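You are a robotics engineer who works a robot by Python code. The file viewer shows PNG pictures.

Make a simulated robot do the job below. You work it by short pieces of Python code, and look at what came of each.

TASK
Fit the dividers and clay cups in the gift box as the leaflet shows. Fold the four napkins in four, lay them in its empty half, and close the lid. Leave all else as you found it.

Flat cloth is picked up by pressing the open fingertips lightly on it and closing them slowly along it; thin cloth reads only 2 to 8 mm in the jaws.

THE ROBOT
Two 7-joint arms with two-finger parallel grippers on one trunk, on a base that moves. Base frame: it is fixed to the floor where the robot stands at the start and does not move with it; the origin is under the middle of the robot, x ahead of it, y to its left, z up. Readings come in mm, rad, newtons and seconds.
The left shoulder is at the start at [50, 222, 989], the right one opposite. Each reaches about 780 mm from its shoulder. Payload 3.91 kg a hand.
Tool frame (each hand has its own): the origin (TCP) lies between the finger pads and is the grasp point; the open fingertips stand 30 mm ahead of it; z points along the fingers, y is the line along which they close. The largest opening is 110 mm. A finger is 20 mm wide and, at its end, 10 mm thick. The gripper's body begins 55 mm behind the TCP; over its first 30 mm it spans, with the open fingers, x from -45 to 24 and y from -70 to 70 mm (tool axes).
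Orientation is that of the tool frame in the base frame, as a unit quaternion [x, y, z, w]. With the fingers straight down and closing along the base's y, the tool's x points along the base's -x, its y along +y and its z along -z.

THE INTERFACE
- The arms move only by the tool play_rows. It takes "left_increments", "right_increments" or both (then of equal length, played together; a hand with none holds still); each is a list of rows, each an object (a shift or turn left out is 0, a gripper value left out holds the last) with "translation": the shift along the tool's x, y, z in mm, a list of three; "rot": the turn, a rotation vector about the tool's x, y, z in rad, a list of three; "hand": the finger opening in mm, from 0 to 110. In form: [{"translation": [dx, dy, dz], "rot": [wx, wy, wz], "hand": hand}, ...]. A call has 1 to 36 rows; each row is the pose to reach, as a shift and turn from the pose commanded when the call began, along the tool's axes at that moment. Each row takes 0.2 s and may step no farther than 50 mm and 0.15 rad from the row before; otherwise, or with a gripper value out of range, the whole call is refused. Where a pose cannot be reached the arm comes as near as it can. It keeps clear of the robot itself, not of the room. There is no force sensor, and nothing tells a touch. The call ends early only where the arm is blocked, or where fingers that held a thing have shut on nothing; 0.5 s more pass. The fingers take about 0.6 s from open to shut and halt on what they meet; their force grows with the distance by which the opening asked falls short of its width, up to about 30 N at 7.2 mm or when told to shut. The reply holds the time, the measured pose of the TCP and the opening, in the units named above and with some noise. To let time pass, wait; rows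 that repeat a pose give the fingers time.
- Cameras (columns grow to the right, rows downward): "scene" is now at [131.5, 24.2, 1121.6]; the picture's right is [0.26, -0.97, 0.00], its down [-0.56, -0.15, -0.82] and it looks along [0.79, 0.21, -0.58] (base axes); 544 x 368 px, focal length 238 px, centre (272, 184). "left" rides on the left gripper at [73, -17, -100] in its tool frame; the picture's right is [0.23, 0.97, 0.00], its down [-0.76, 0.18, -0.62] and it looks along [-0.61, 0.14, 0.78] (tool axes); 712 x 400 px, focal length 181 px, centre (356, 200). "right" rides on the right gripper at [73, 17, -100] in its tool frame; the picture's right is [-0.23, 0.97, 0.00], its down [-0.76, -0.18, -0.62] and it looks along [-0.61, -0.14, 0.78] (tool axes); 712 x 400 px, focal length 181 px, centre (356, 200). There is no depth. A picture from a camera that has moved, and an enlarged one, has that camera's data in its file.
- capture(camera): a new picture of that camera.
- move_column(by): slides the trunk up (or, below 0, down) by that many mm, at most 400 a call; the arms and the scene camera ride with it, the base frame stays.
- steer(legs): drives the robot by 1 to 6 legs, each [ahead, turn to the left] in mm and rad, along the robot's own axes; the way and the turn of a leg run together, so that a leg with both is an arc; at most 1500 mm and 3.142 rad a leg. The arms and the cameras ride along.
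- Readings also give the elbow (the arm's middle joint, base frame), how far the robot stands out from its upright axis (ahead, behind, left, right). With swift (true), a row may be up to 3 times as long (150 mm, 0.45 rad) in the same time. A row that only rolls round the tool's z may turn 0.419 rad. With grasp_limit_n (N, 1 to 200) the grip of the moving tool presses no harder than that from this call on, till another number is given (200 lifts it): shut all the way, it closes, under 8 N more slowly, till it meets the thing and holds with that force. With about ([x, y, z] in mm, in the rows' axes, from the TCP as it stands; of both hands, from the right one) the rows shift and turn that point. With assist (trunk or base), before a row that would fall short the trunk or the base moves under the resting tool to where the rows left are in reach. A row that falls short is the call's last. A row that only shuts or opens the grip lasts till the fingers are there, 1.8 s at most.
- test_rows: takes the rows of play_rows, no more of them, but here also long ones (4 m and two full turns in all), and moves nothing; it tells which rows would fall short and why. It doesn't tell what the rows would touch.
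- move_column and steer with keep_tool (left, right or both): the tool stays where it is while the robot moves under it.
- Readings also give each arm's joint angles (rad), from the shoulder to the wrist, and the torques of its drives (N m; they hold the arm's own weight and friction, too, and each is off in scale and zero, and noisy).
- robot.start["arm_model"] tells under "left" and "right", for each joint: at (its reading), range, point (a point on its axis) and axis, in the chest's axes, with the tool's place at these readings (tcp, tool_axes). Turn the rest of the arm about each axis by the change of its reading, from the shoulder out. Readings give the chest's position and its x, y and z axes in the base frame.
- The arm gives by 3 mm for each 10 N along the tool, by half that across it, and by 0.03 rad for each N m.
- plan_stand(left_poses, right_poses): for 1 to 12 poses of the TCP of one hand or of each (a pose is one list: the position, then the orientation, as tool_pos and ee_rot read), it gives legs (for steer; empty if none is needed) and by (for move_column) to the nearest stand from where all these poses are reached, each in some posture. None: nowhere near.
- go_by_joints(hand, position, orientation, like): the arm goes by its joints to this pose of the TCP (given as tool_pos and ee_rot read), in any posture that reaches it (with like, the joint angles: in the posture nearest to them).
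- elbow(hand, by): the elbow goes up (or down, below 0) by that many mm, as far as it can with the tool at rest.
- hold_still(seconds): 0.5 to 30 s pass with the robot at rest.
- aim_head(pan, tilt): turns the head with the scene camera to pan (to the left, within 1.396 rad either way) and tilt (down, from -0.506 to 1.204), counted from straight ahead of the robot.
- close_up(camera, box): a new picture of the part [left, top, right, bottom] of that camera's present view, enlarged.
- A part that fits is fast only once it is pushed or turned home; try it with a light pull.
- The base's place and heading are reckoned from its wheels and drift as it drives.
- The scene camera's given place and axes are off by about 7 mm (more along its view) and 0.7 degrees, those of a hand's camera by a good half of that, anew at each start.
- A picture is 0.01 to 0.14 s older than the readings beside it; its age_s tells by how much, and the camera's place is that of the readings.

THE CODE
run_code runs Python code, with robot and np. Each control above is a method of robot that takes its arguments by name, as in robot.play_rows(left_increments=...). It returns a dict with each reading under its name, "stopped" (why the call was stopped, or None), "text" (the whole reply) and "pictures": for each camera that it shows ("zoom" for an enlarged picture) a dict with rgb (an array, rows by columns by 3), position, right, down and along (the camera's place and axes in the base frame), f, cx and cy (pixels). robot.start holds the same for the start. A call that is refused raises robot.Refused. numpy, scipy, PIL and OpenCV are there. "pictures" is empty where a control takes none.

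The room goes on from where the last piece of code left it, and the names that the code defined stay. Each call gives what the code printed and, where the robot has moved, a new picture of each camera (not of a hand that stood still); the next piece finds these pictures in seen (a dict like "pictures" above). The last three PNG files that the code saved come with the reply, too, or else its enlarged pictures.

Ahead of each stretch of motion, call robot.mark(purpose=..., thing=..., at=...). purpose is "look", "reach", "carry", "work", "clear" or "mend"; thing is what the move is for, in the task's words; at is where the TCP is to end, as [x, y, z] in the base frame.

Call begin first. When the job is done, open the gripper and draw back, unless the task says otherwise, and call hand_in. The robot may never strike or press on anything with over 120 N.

Request:
begin()

```text
The code runs in /workdir/runs/start0.
time_s: 0.0
left_tool_pos: [418.5, 338.6, 950.0]
left_ee_rot: [-0.001, 1.0, 0.0, 0.001]
left_gripper_width: 110.0
left_joint angles: [-0.456, 2.25, 0.539, 1.71, 2.164, -1.473, 0.445]
left_joint torques: [8.36, 7.15, 5.97, -3.83, 0.04, -0.09, -0.03]
left_elbow: [151.0, 447.0, 1157.0]
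right_tool_pos: [401.8, -37.3, 964.8]
right_ee_rot: [0.0, 1.0, 0.001, 0.001]
right_gripper_width: 110.0
right_joint angles: [2.093, 0.353, -1.674, 1.632, -1.079, 1.621, -1.874]
right_joint torques: [11.26, 0.92, 5.11, -2.14, 0.08, 0.03, 0.02]
right_elbow: [299.0, -306.0, 1130.0]
trunk travel left (down, up): [-231.0, 251.0]
robot x, y, heading: [-6.0, 4.8, 0.0]
stands out: [460.0, 290.0, 520.0, 360.0]
chest position: [0.0, -0.0, 989.1]
chest axes: [[1.0, 0.0, 0.0], [0.0, 1.0, 0.0], [0.0, 0.0, 1.0]]
head pan, tilt: [0.258, 0.613]
at 0 s; pictures: scene, right, left
```

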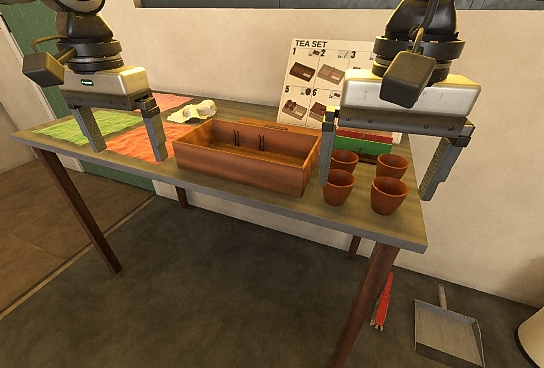

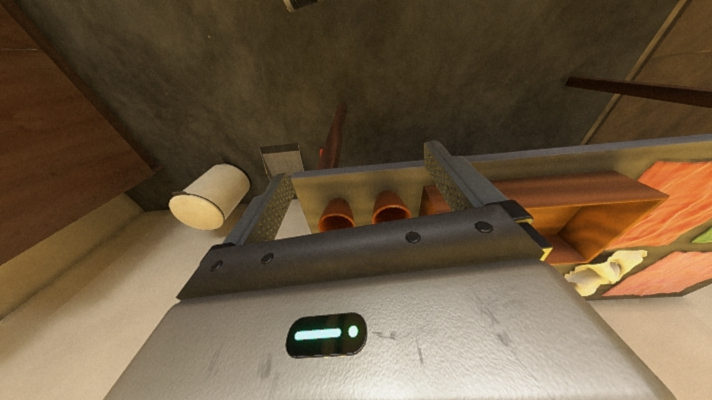

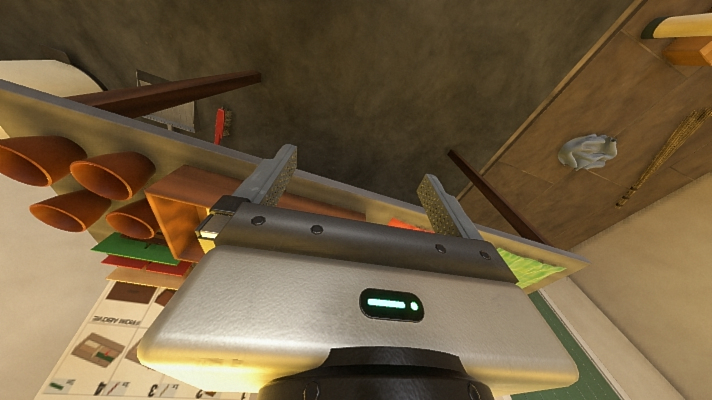

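```python
from PIL import Image
import json
s=robot.start
print({k:v for k,v in s.items() if k not in('pictures','text')})
for c,p in s['pictures'].items():
    print(c,{k:v for k,v in p.items() if k!='rgb'})
r=robot.close_up(camera='scene',box=[265,25,405,135])
Image.fromarray(r['pictures']['zoom']['rgb']).save('a.png')
print(r['pictures']['zoom']['rgb'].shape)
r=robot.close_up(camera='scene',box=[160,100,340,220])
Image.fromarray(r['pictures']['zoom']['rgb']).save('b.png')
r=robot.close_up(camera='scene',box=[300,110,440,220])
Image.fromarray(r['pictures']['zoom']['rgb']).save('c.png')
```

```text
{'stopped': None, 'time_s': 0.0, 'left_tool_pos': [418.5, 338.6, 950.0], 'left_ee_rot': [-0.001, 1.0, 0.0, 0.001], 'left_gripper_width': 110.0, 'left_joint angles': [-0.456, 2.25, 0.539, 1.71, 2.164, -1.473, 0.445], 'left_joint torques': [8.36, 7.15, 5.97, -3.83, 0.04, -0.09, -0.03], 'left_elbow': [151.0, 447.0, 1157.0], 'right_tool_pos': [401.8, -37.3, 964.8], 'right_ee_rot': [0.0, 1.0, 0.001, 0.001], 'right_gripper_width': 110.0, 'right_joint angles': [2.093, 0.353, -1.674, 1.632, -1.079, 1.621, -1.874], 'right_joint torques': [11.26, 0.92, 5.11, -2.14, 0.08, 0.03, 0.02], 'right_elbow': [299.0, -306.0, 1130.0], 'trunk travel left (down, up)': [-231.0, 251.0], 'robot x, y, heading': [-6.0, 4.8, 0.0], 'stands out': [460.0, 290.0, 520.0, 360.0], 'chest position': [0.0, -0.0, 989.1], 'chest axes': [[1.0, 0.0, 0.0], [0.0, 1.0, 0.0], [0.0, 0.0, 1.0]], 'head pan, tilt': [0.258, 0.613], 'arm_model': {'left': {'at': [-0.45571, 2.25043, 0.53948, 1.70955, 2.16386, -1.47236, 0.44523], 'range': [[-1.15192, 2.96706], [-0.40143, 2.56563], [-2.56563, 2.56563], [0.03491, 2.51327], [-2.86234, 2.86234], [-2.00713, 2.00713], [-3.00197, 3.00197]], 'point': [[50.0, 157.8, 0.0], [50.0, 222.2, 0.0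], [74.7, 291.7, 50.4], [151.2, 447.3, 167.6], [242.2, 422.4, 169.8], [418.2, 338.7, 150.9], [418.3, 338.7, 95.9]], 'axis': [[0.0, -1.0, 0.0], [0.898, 0.0, -0.4401], [-0.2766, -0.7778, -0.5643], [0.1677, 0.5392, -0.8253], [-0.8989, 0.4274, 0.0966], [-0.4294, -0.9031, -0.0001], [-0.0016, 0.0006, 1.0]], 'slides': [False, False, False, False, False, False, False], 'tcp': [418.5, 338.6, -39.1], 'tool_axes': [[-1.0, -0.0014, -0.0016], [-0.0014, 1.0, -0.0006], [0.0016, -0.0006, -1.0]]}, 'right': {'at': [2.09265, 0.35273, -1.67377, 1.63241, -1.07879, 1.62193, -1.87431], 'range': [[-1.15192, 2.96706], [-0.40143, 2.56563], [-2.56563, 2.56563], [0.03491, 2.51327], [-2.86234, 2.86234], [-2.00713, 2.00713], [-3.00197, 3.00197]], 'point': [[50.0, -157.8, 0.0], [50.0, -222.2, 0.0], [122.6, -253.1, 41.8], [299.1, -306.4, 140.9], [343.2, -224.3, 155.2], [401.7, -37.7, 165.7], [401.7, -37.6, 110.7]], 'axis': [[0.0, -1.0, 0.0], [0.4985, 0.0, -0.8669], [0.8135, -0.3455, 0.4678], [-0.4651, 0.0964, 0.88], [0.2983, 0.953, 0.0533], [-0.9543, 0.2988, -0.0003], [0.0009, 0.002, -1.0]], 'slides': [False, False, False, False, False, False, False], 'tcp': [401.8, -37.3, -24.3], 'tool_axes': [[-1.0, -0.0001, -0.0009], [-0.0001, 1.0, 0.002], [0.0009, 0.002, -1.0]]}}}
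scene {'position': array([ 131.5,   24.2, 1121.6]), 'right': array([ 0.2557, -0.9668,  0.    ]), 'down': array([-0.556 , -0.147 , -0.8181]), 'along': array([ 0.7909,  0.2092, -0.5751]), 'f': 238.0, 'cx': 272.0, 'cy': 184.0, 'age_s': 0.049}
right {'position': array([ 327.7,  -19.5, 1064.8]), 'right': array([0.2256, 0.9742, 0.0029]), 'down': array([ 0.7605, -0.178 ,  0.6245]), 'along': array([ 0.6088, -0.1387, -0.7811]), 'f': 181.1, 'cx': 356.0, 'cy': 200.0, 'age_s': 0.039}
left {'position': array([ 345.7,  320.7, 1049.6]), 'right': array([-2.298e-01,  9.732e-01, -7.000e-04]), 'down': array([0.7593, 0.1798, 0.6255]), 'along': array([ 0.6088,  0.1432, -0.7803]), 'f': 181.1, 'cx': 356.0, 'cy': 200.0, 'age_s': 0.051}
(368, 544, 3)
at 0 s; pictures: a.png, b.png, c.png
```

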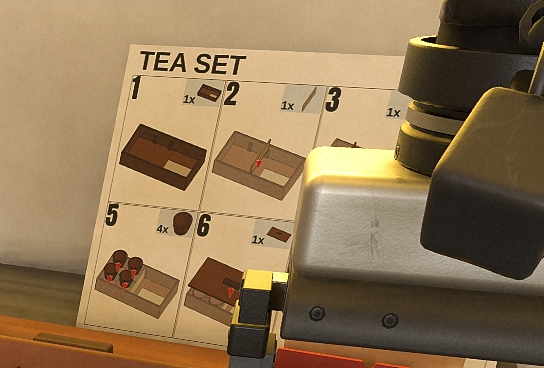

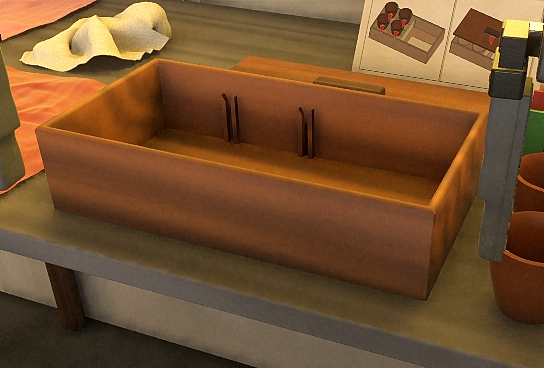

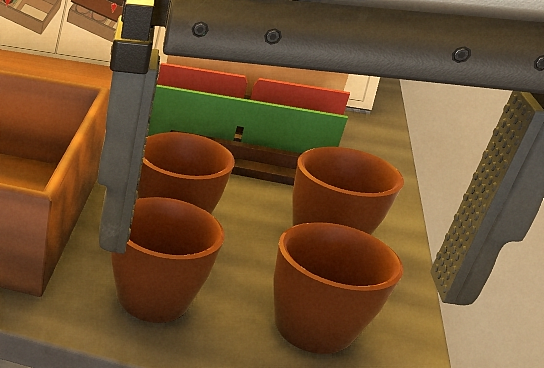

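```python
def zoom(cam,box,name,rot=False,scale=1):
    r=robot.close_up(camera=cam,box=box)
    p=r['pictures']['zoom']
    im=Image.fromarray(p['rgb'])
    if rot: im=im.rotate(180)
    if scale!=1: im=im.resize((int(im.width*scale),int(im.height*scale)),Image.LANCZOS)
    im.save(name)
    return p
p=zoom('left',[20,220,240,400],'a.png',True,1.5)
print({k:v for k,v in p.items() if k!='rgb'},p['rgb'].shape)
p=zoom('scene',[0,70,230,190],'b.png',False,2)
p=zoom('scene',[280,35,350,135],'c.png',False,2)
```

```text
{'position': array([ 345.7,  320.7, 1049.6]), 'right': array([-2.298e-01,  9.732e-01, -7.000e-04]), 'down': array([0.7593, 0.1798, 0.6255]), 'along': array([ 0.6088,  0.1432, -0.7803]), 'f': 402.6, 'cx': 791.1, 'cy': -44.4, 'age_s': 0.051} (400, 712, 3)
at 0 s; pictures: a.png, b.png, c.png
```

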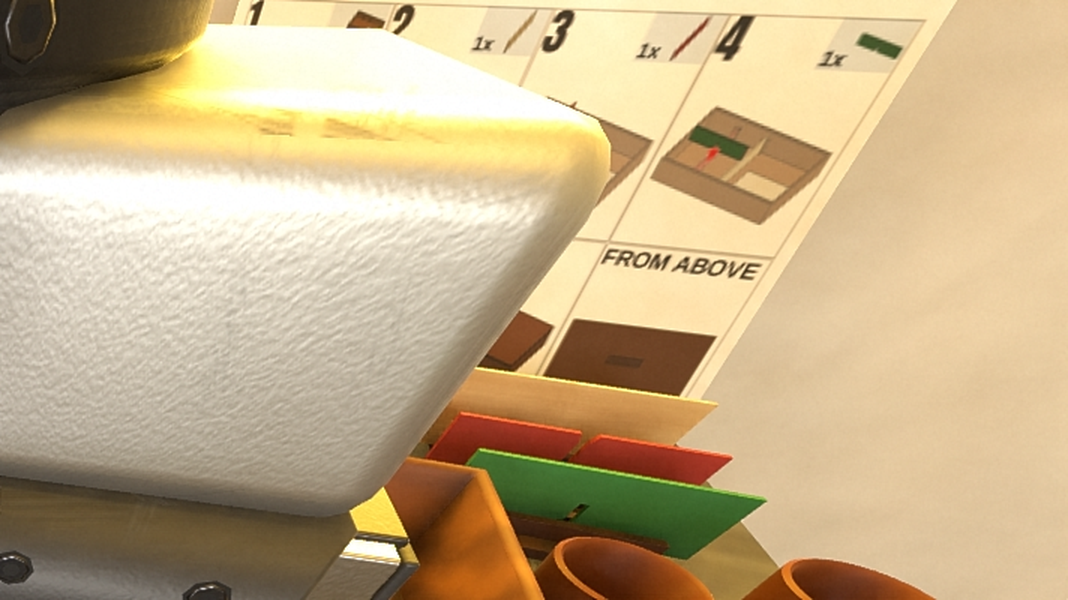

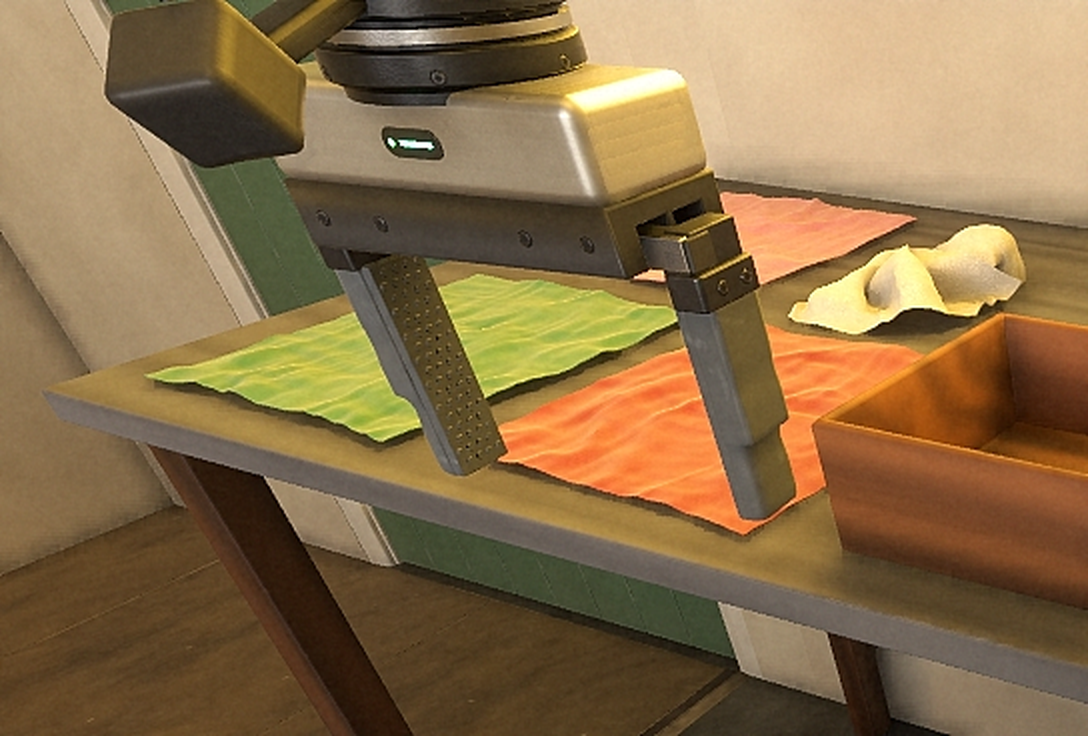

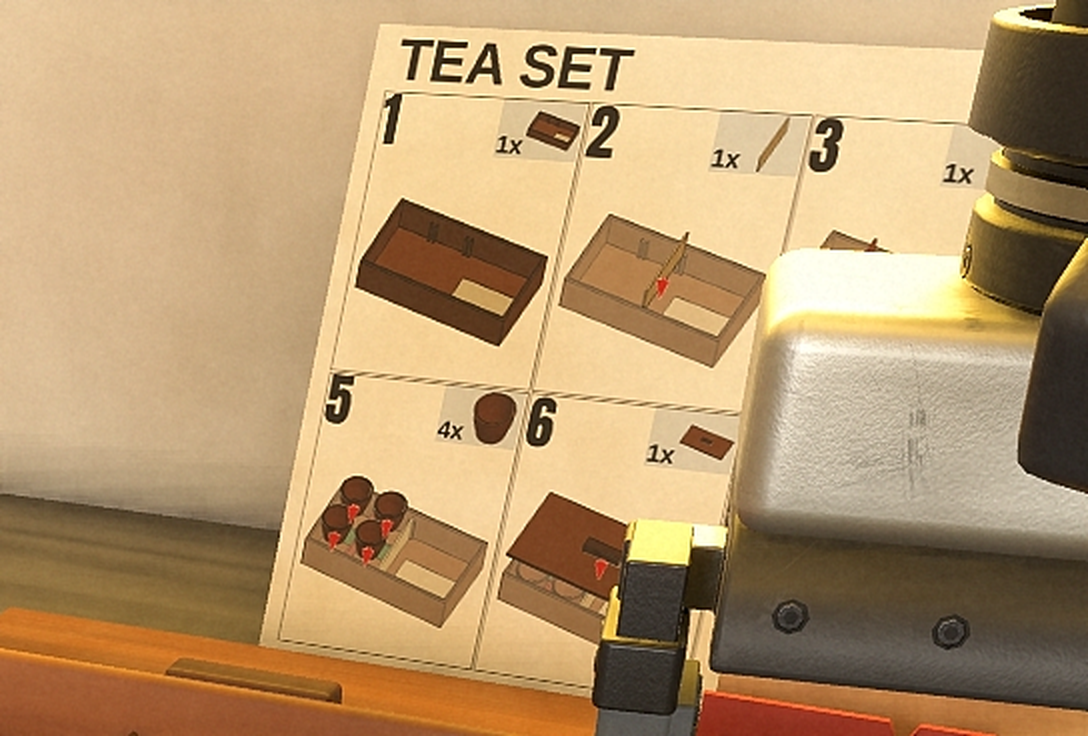

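```python
from scipy.spatial.transform import Rotation as Rot
import cv2
np.set_printoptions(precision=1,suppress=True)
def ray(p,u,v):
    d=p['along']+p['right']*(u-p['cx'])/p['f']+p['down']*(v-p['cy'])/p['f']
    return np.array(p['position'],float),d/np.linalg.norm(d)
def onz(p,u,v,z):
    o,d=ray(p,u,v); return o+d*(z-o[2])/d[2]
def proj(p,X):
    X=np.array(X,float)-p['position']
    return np.stack([p['cx']+p['f']*(X@p['right'])/(X@p['along']),p['cy']+p['f']*(X@p['down'])/(X@p['along'])],-1)
def tri(*obs):
    A=np.zeros((3,3));b=np.zeros(3)
    for p,u,v in obs:
        o,d=ray(p,u,v);M=np.eye(3)-np.outer(d,d);A+=M;b+=M@o
    X=np.linalg.solve(A,b)
    res=[np.linalg.norm(np.cross(X-ray(p,u,v)[0],ray(p,u,v)[1])) for p,u,v in obs]
    return X,np.array(res)
S0=s['pictures']
def big(p,name,k=2):
    im=Image.fromarray(p['rgb']);im.resize((im.width*k,im.height*k),Image.LANCZOS).save(name)
big(S0['scene'],'a.png',3);big(S0['left'],'b.png');big(S0['right'],'c.png')
```

```text
at 0 s; pictures: a.png, b.png, c.png
```

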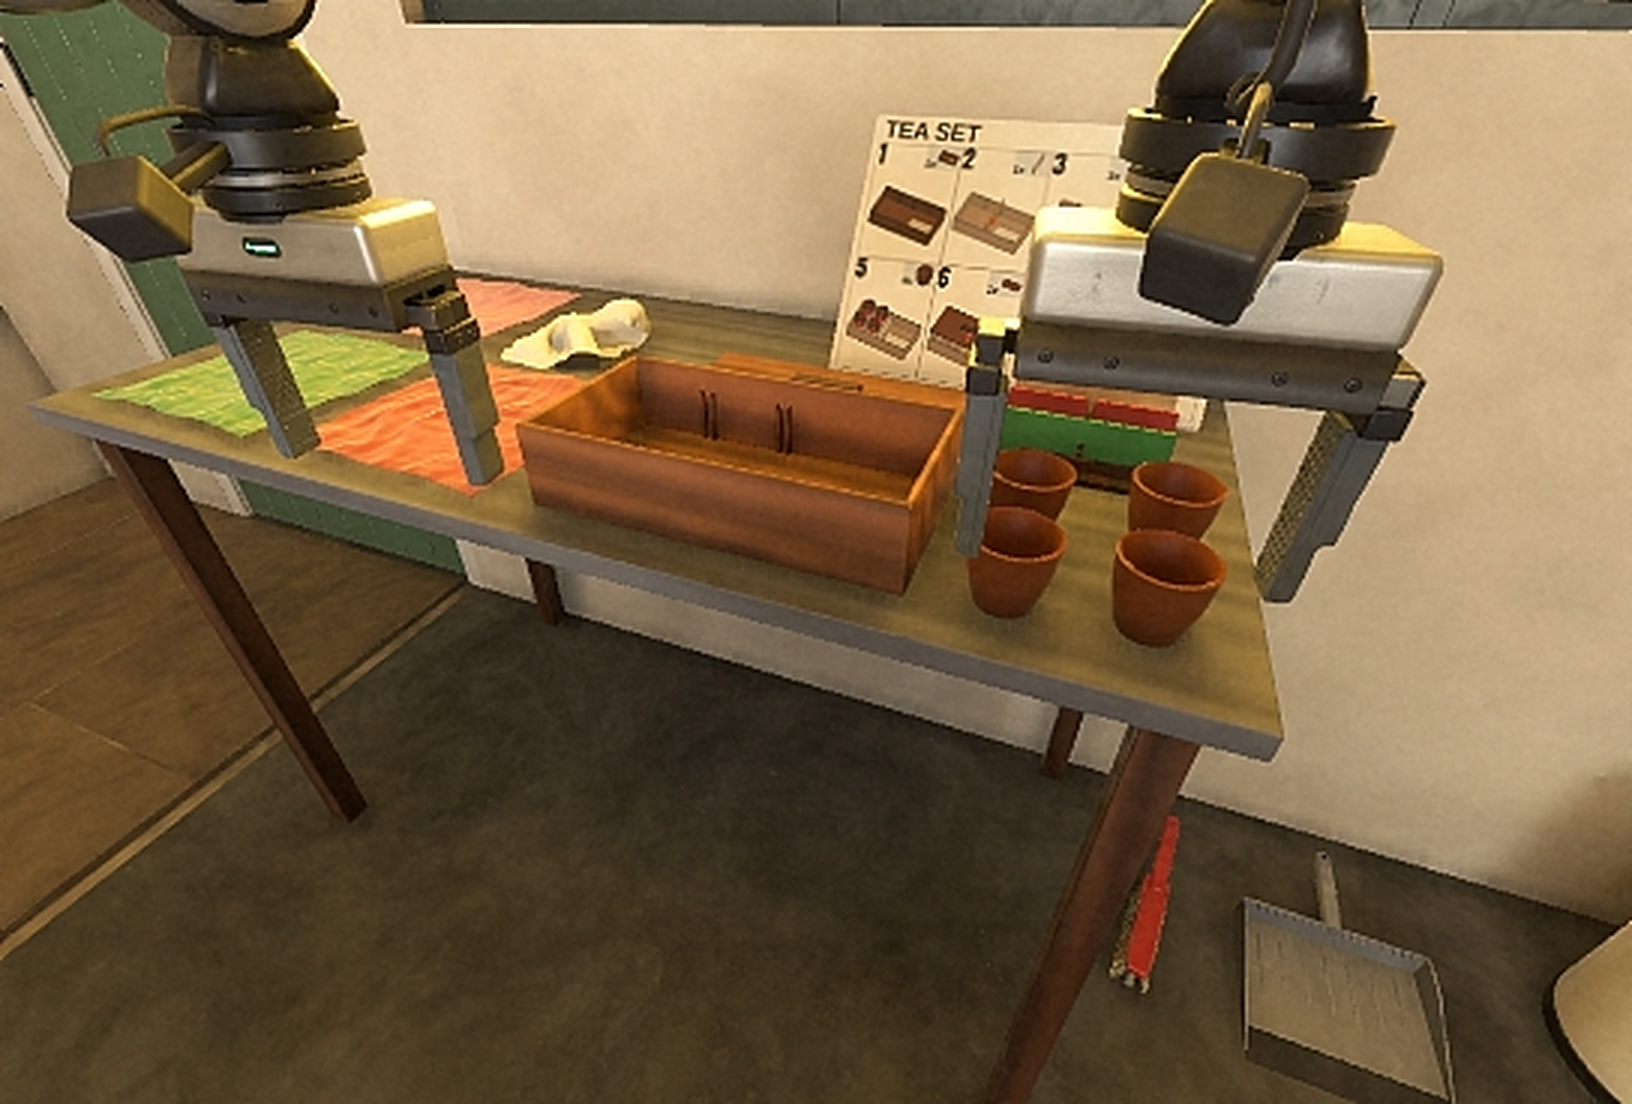

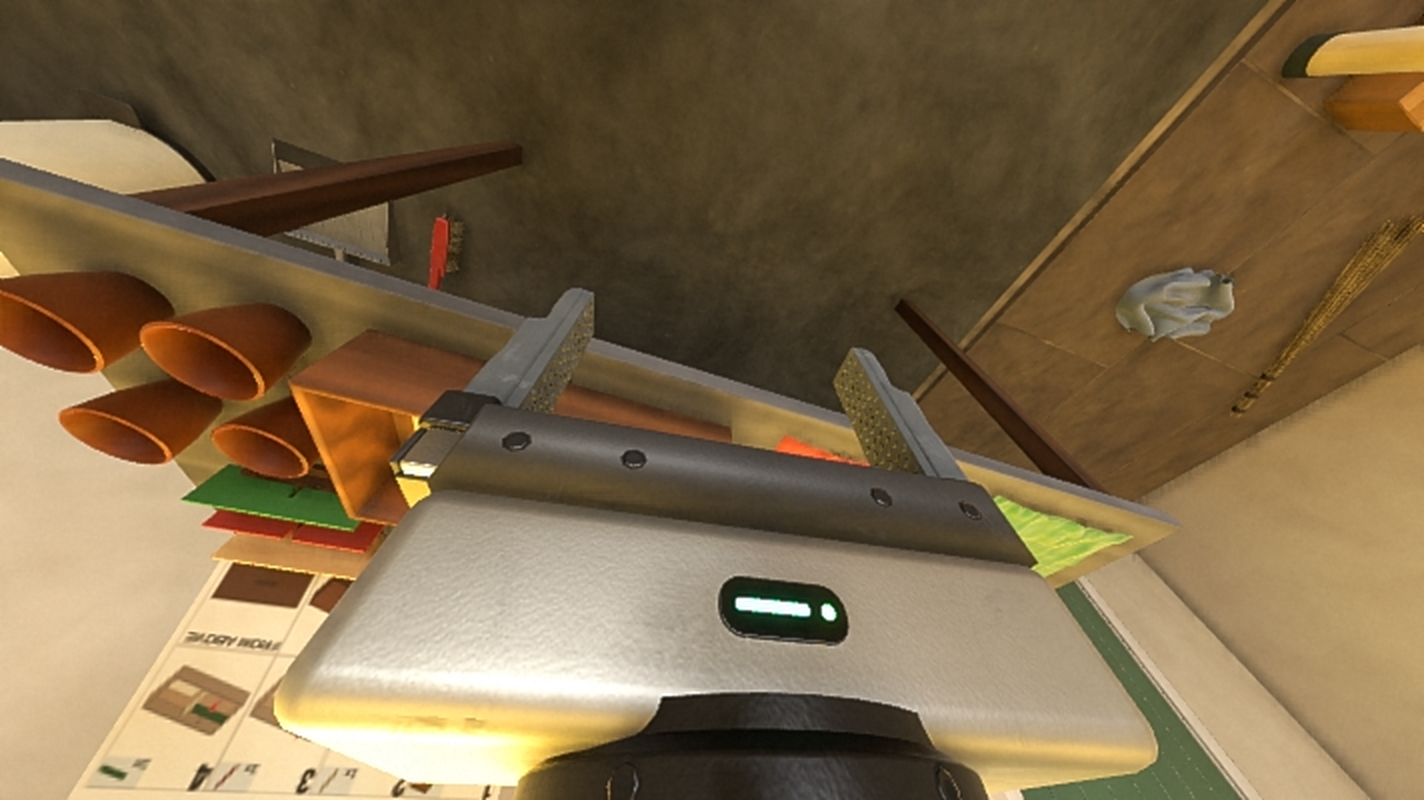

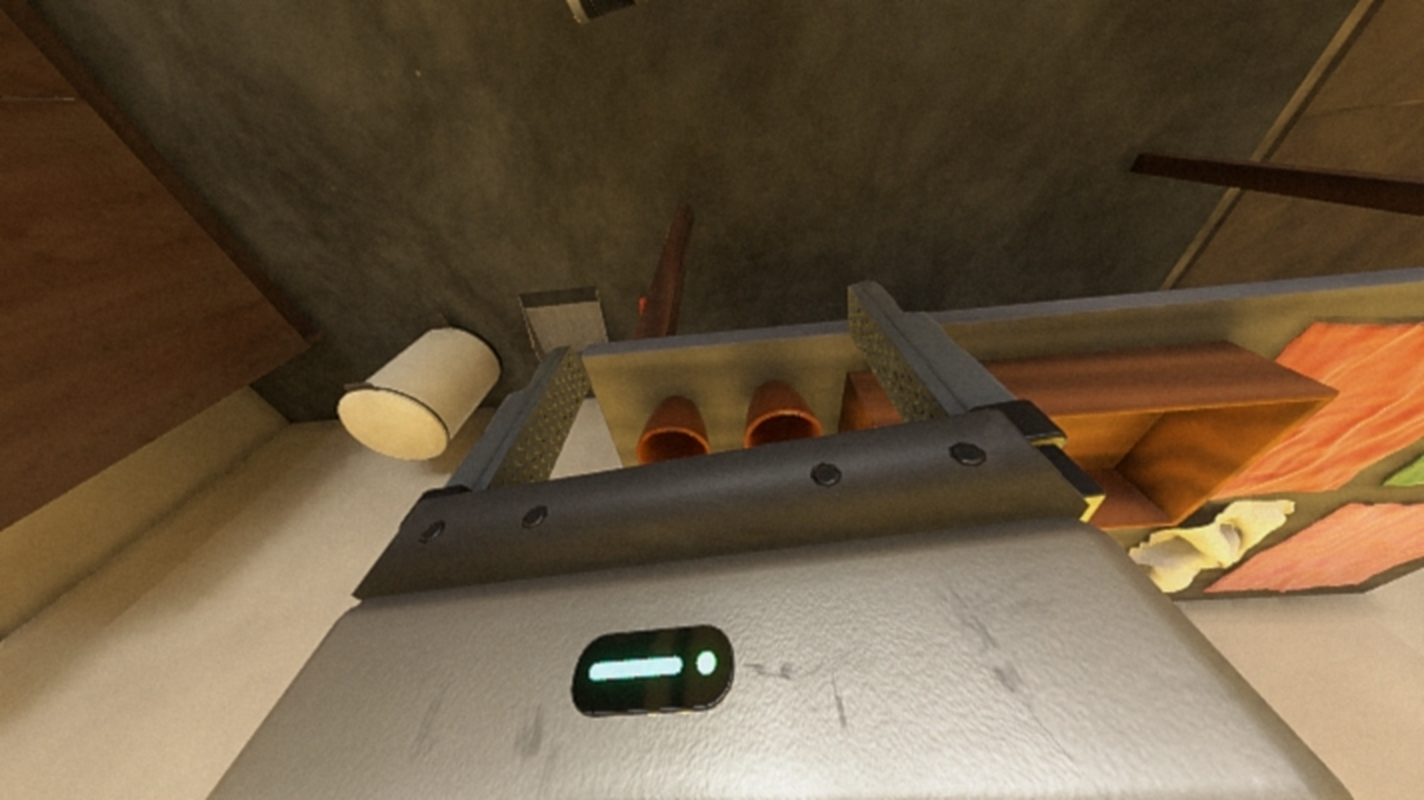

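```python
sc,L,R=S0['scene'],S0['left'],S0['right']
def T(*o):
    return tri(*[(p,u/k,v/k) for p,u,v,k in o])
print('box near right top',T((sc,909,505,3),(L,290,380,2)))
print('box near right bot',T((sc,903,594,3),(L,366,329,2),(R,847,372,2)))
print('box near left top',T((sc,517,425,3),(R,1338,394,2)))
print('box near left bot',T((sc,533,502,3),(R,1225,341,2),(L,731,428,2)))
print('box far left top',T((sc,638,356,3),(R,1172,525,2)))
print('box far right top',T((sc,962,399,3),(L,352,519,2)))
print('table near right top',T((sc,1283,738,3),(R,583,357,2)))
print('table near left top',T((sc,28,406,3),(L,1180,525,2)))
print('green right top',T((sc,1176,433,3),(L,181,498,2)))
print('red right top',T((sc,1178,414,3),(L,202,524,2)))
print('green napkin near left',T((sc,92,395,3),(L,1133,537,2)))
print('orange near right',T((sc,473,494,3),(L,784,436,2),(R,1313,323,2)))
print('pink far right',T((sc,580,294,3),(R,1205,590,2)))
```

```text
box near right top (array([555.5,  72.3, 855.7]), array([8.1, 8.1]))
box near right bot (array([554.7,  67.7, 776.8]), array([8.5, 3.7, 6.2]))
box near left top (array([599.3, 406.1, 856.8]), array([7.6, 7.6]))
box near left bot (array([586.8, 396.7, 787. ]), array([11.3,  8.5,  4.5]))
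box far left top (array([777.1, 383.3, 855.6]), array([8.4, 8.4]))
box far right top (array([728.6,  52.7, 860.7]), array([12., 12.]))
table near right top (array([ 463.3, -163.7,  799.8]), array([0.4, 0.4]))
table near left top (array([568.8, 917.4, 831.1]), array([14.4, 14.4]))
green right top (array([ 774.8, -136.9,  832.7]), array([9.4, 9.4]))
red right top (array([ 825.7, -146.3,  831.2]), array([8.3, 8.3]))
green napkin near left (array([570.1, 822.8, 854.9]), array([11.9, 11.9]))
orange near right (array([578.5, 449.6, 792.8]), array([10.7,  3.5,  8.1]))
pink far right (array([1212.3,  716.7,  775.5]), array([12.8, 12.8]))
at 0 s; pictures: none, as the robot has not moved
```

```python
import time, pickle, os
LOG=[]   # all pictures with readings
ST={}
def upd(r):
    for k,v in r.items():
        if k not in('pictures','text'): ST[k]=v
    return r
upd(s)
PIC={'s0':S0['scene'],'l0':S0['left'],'r0':S0['right']}
for k in PIC: PIC[k]['st']=dict(ST);PIC[k]['cam']={'s':'scene','l':'left','r':'right'}[k[0]]
def cap(cam,name):
    r=robot.capture(camera=cam);upd(r)
    p=r['pictures'][cam];p['st']=dict(ST);p['cam']=cam;PIC[name]=p
    return p
robot.mark(purpose='look',thing='gift box, leaflet and napkins',at=[402,-37,1165])
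r=upd(robot.move_column(by=200));print(r['text'])
for c in('scene','left','right'): cap(c,c[0]+'1')
big(PIC['s1'],'a.png',3)
```

```text
time_s: 3.1
left_tool_pos: [418.3, 338.8, 1149.4]
left_ee_rot: [-0.001, 1.0, -0.001, 0.001]
left_gripper_width: 110.0
left_joint angles: [-0.457, 2.248, 0.541, 1.71, 2.162, -1.475, 0.447]
left_joint torques: [8.69, 7.78, 6.09, -3.85, 0.15, -0.19, -0.05]
left_elbow: [151.0, 448.0, 1356.0]
right_tool_pos: [401.9, -37.5, 1164.3]
right_ee_rot: [0.0, 1.0, 0.001, 0.0]
right_gripper_width: 110.0
right_joint angles: [2.094, 0.353, -1.677, 1.632, -1.077, 1.62, -1.876]
right_joint torques: [11.64, 0.23, 5.17, -2.34, 0.13, 0.12, -0.03]
right_elbow: [299.0, -307.0, 1330.0]
trunk travel left (down, up): [-431.0, 51.0]
robot x, y, heading: [-6.0, 4.8, 0.0]
stands out: [460.0, 290.0, 520.0, 360.0]
chest position: [-0.0, 0.0, 1188.7]
chest axes: [[1.0, 0.0, 0.0], [0.0, 1.0, 0.0], [0.0, 0.0, 1.0]]
head pan, tilt: [0.258, 0.613]
at 3 s; pictures: scene, right, left, a.png
```

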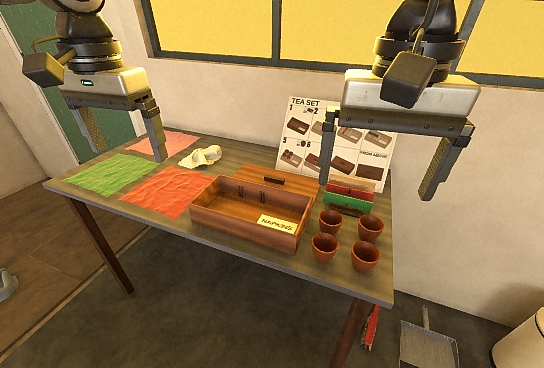

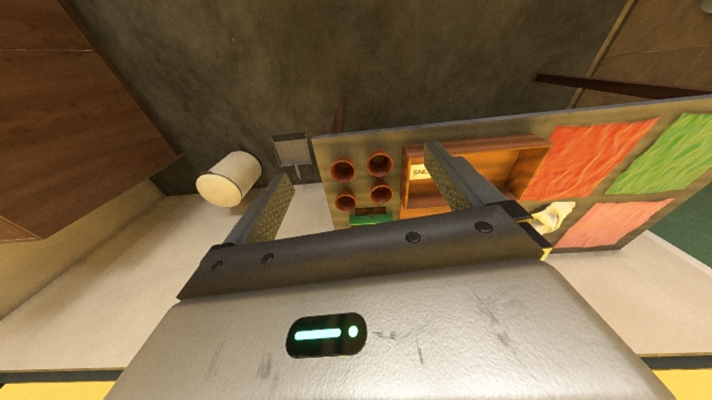

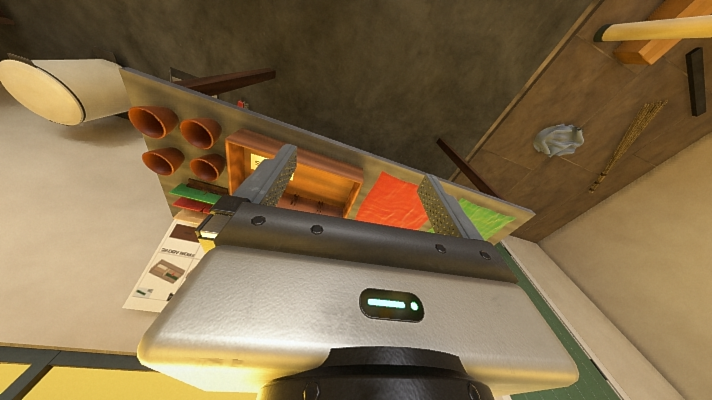

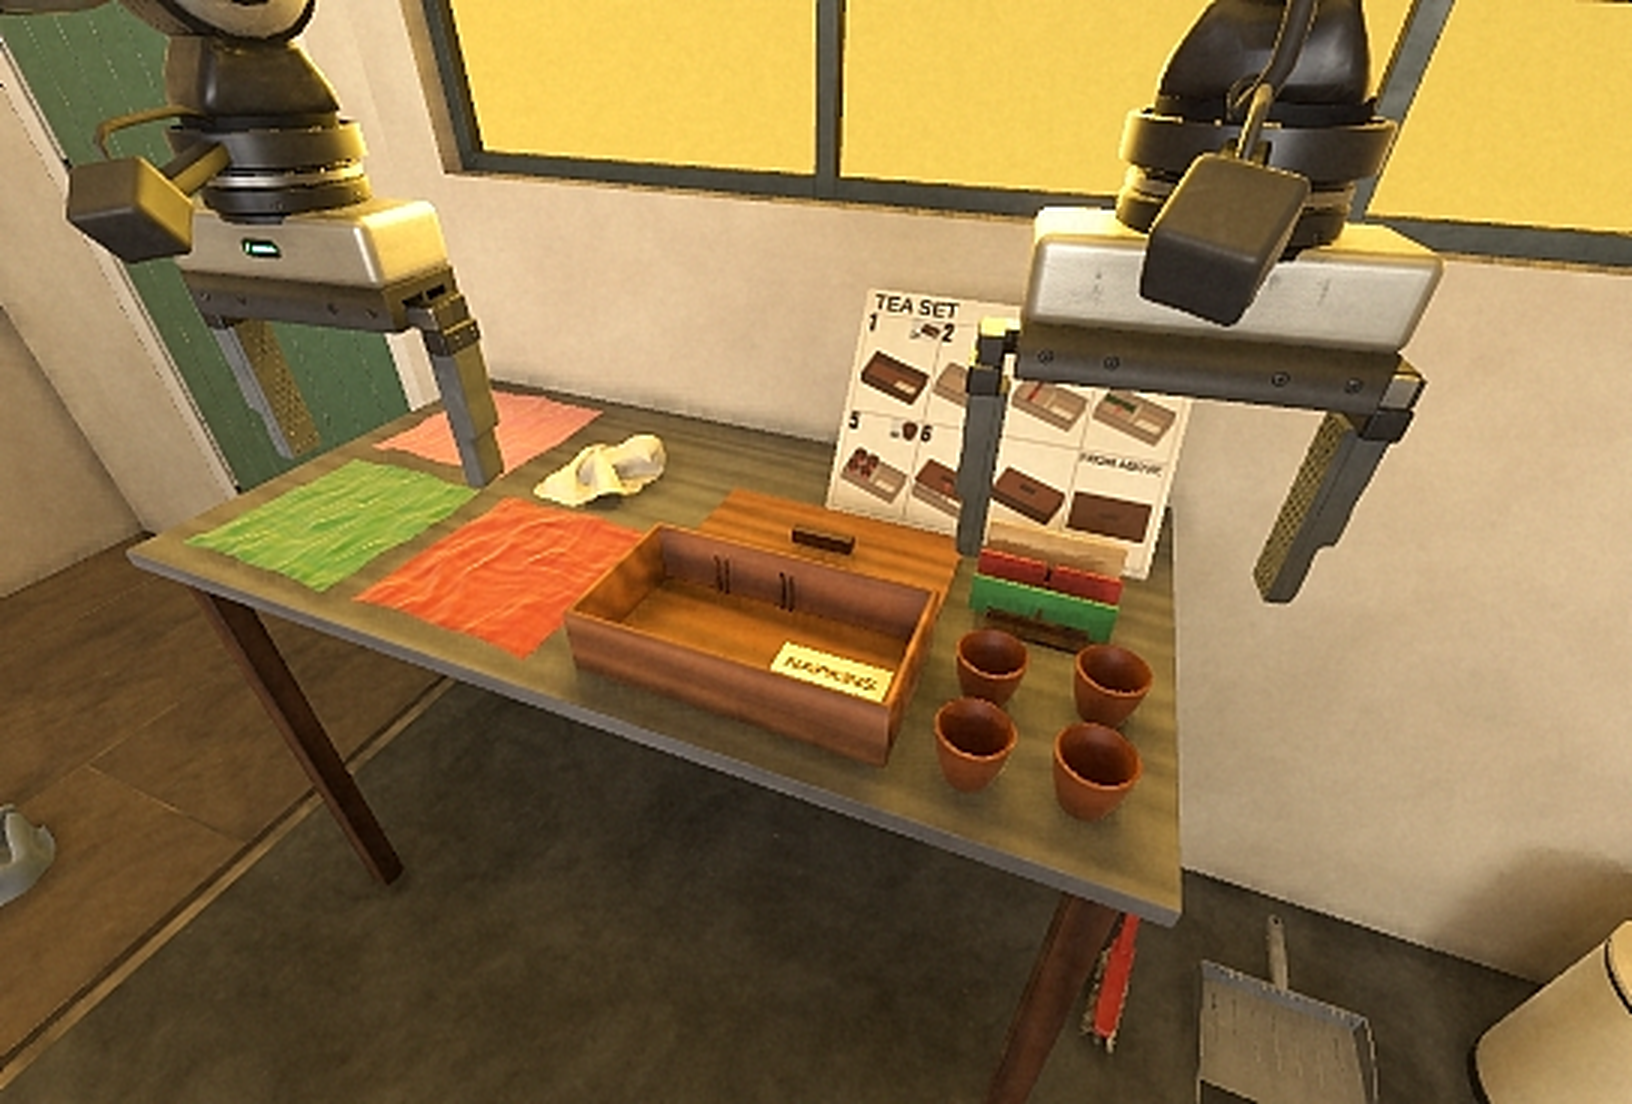

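```python
def zm(cam,box,key,fn=None,k=2):
    r=robot.close_up(camera=cam,box=box);upd(r)
    p=r['pictures']['zoom'];p['st']=dict(ST);p['cam']=cam;PIC[key]=p
    if fn: big(p,fn,k)
    return p
zm('scene',[272,92,402,196],'s1_leaf','a.png',3)
zm('scene',[180,155,325,260],'s1_box','b.png',3)
zm('scene',[300,168,400,280],'s1_cups','c.png',3)
```

```text
at 3 s; pictures: a.png, b.png, c.png
```

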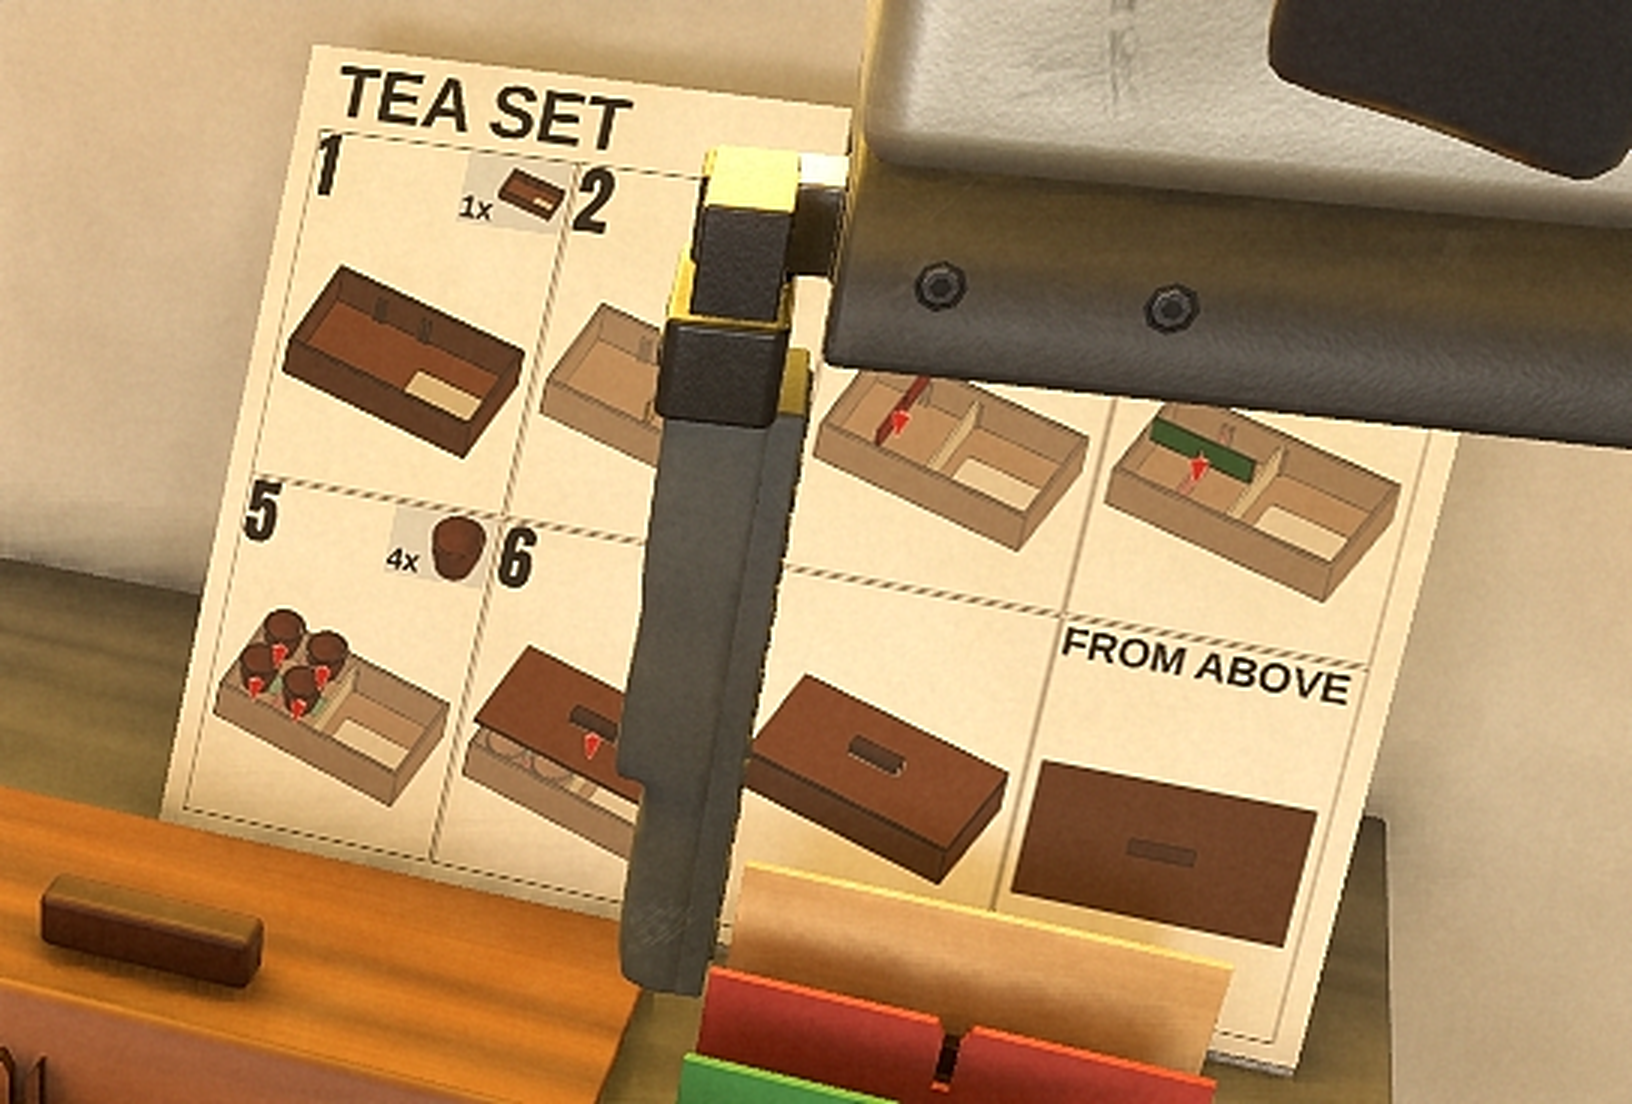

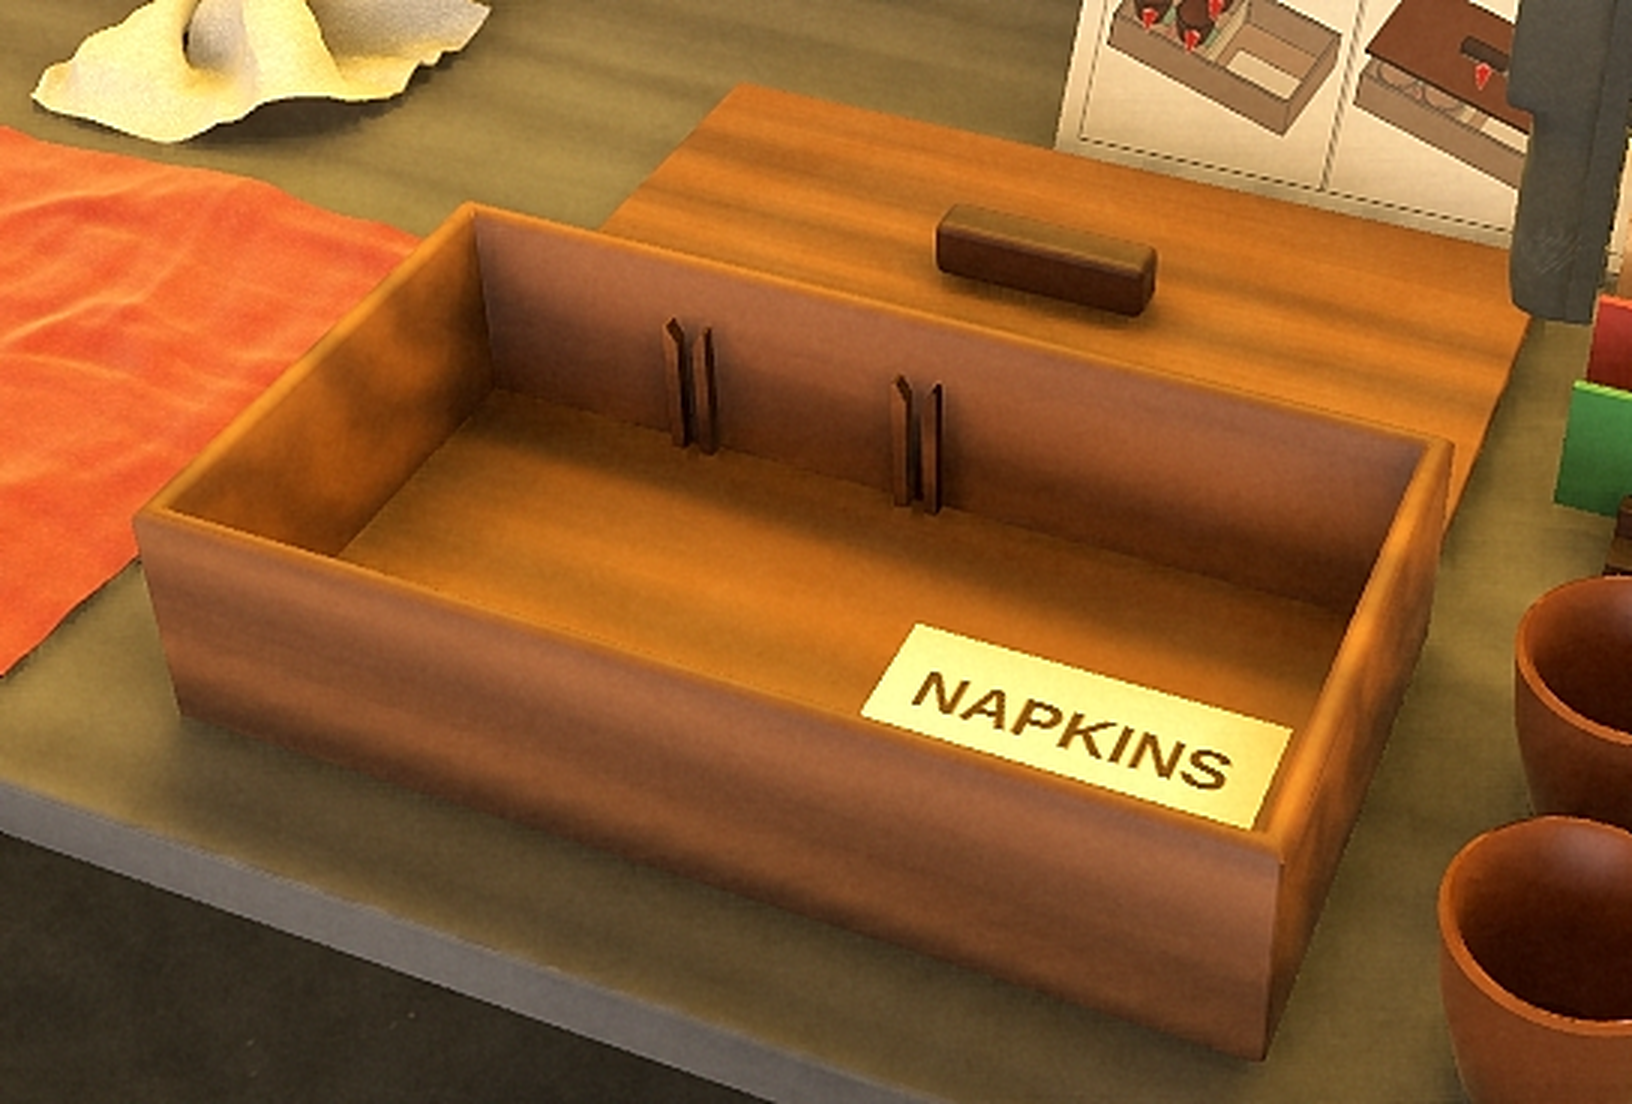

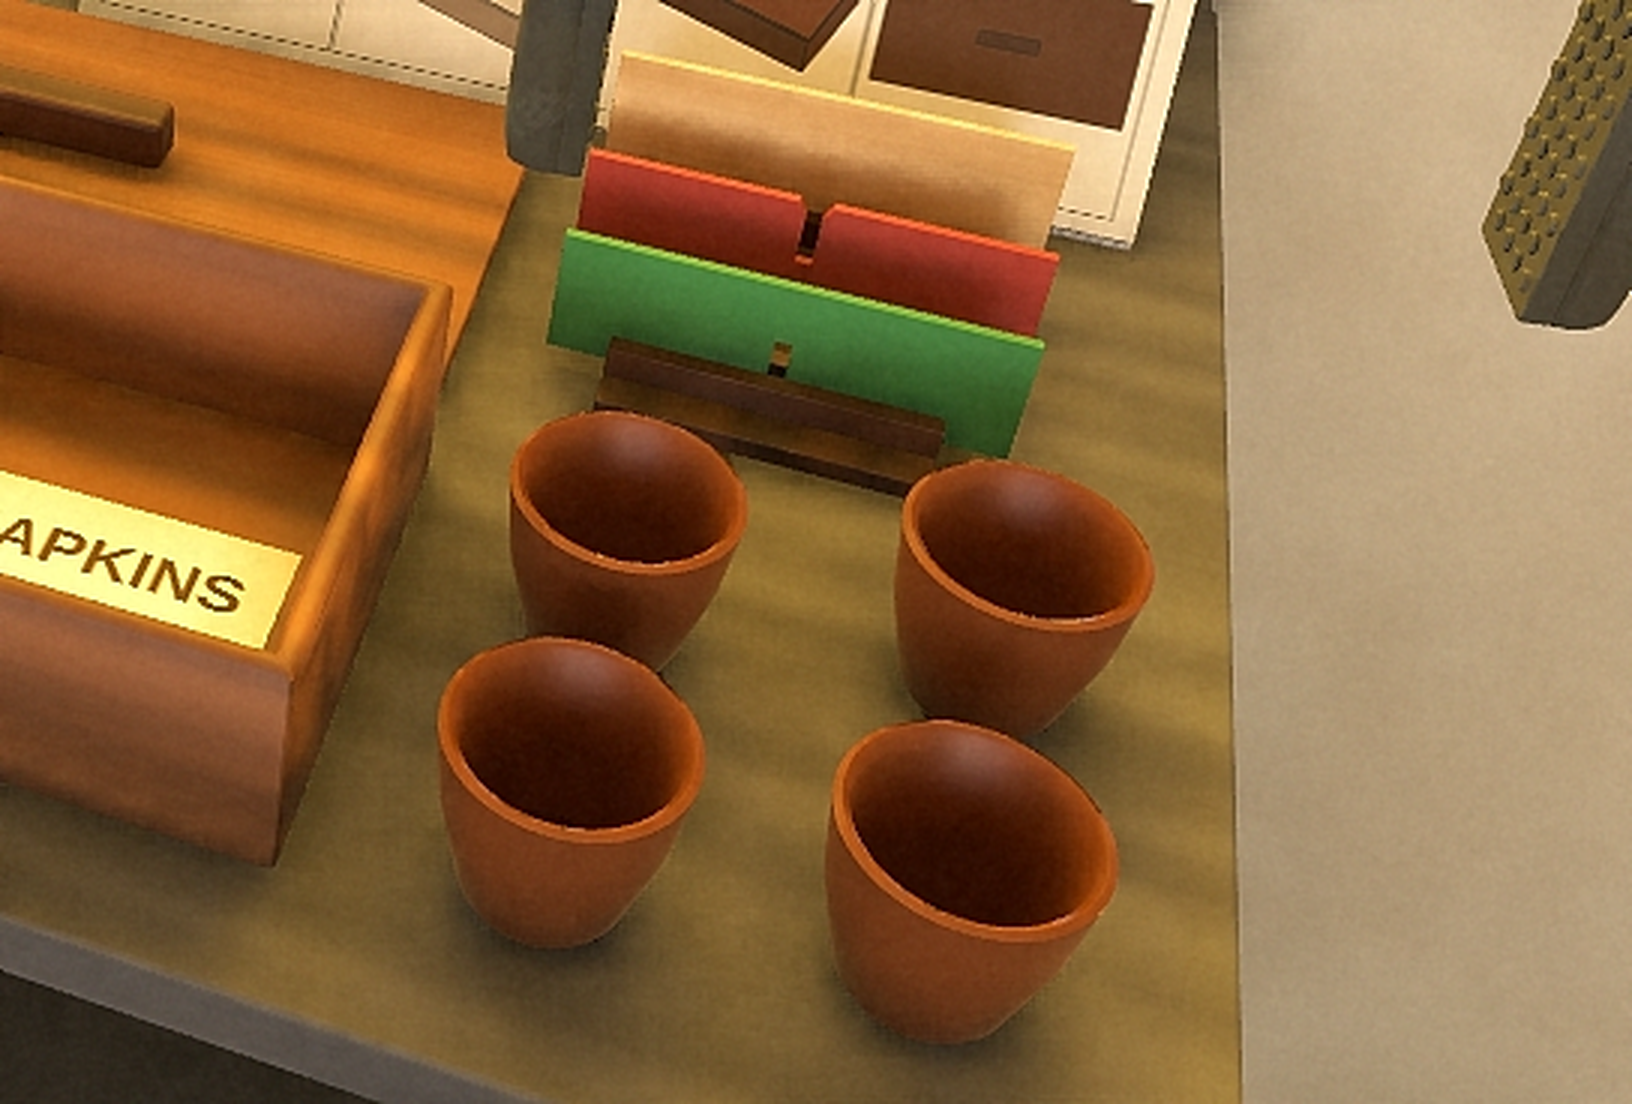

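```python
zm('right',[300,115,470,235],'r1_a','a.png',2)
zm('right',[490,95,712,260],'r1_b','b.png',2)
zm('left',[110,55,380,240],'l1_a','c.png',2)
```

```text
at 3 s; pictures: a.png, b.png, c.png
```

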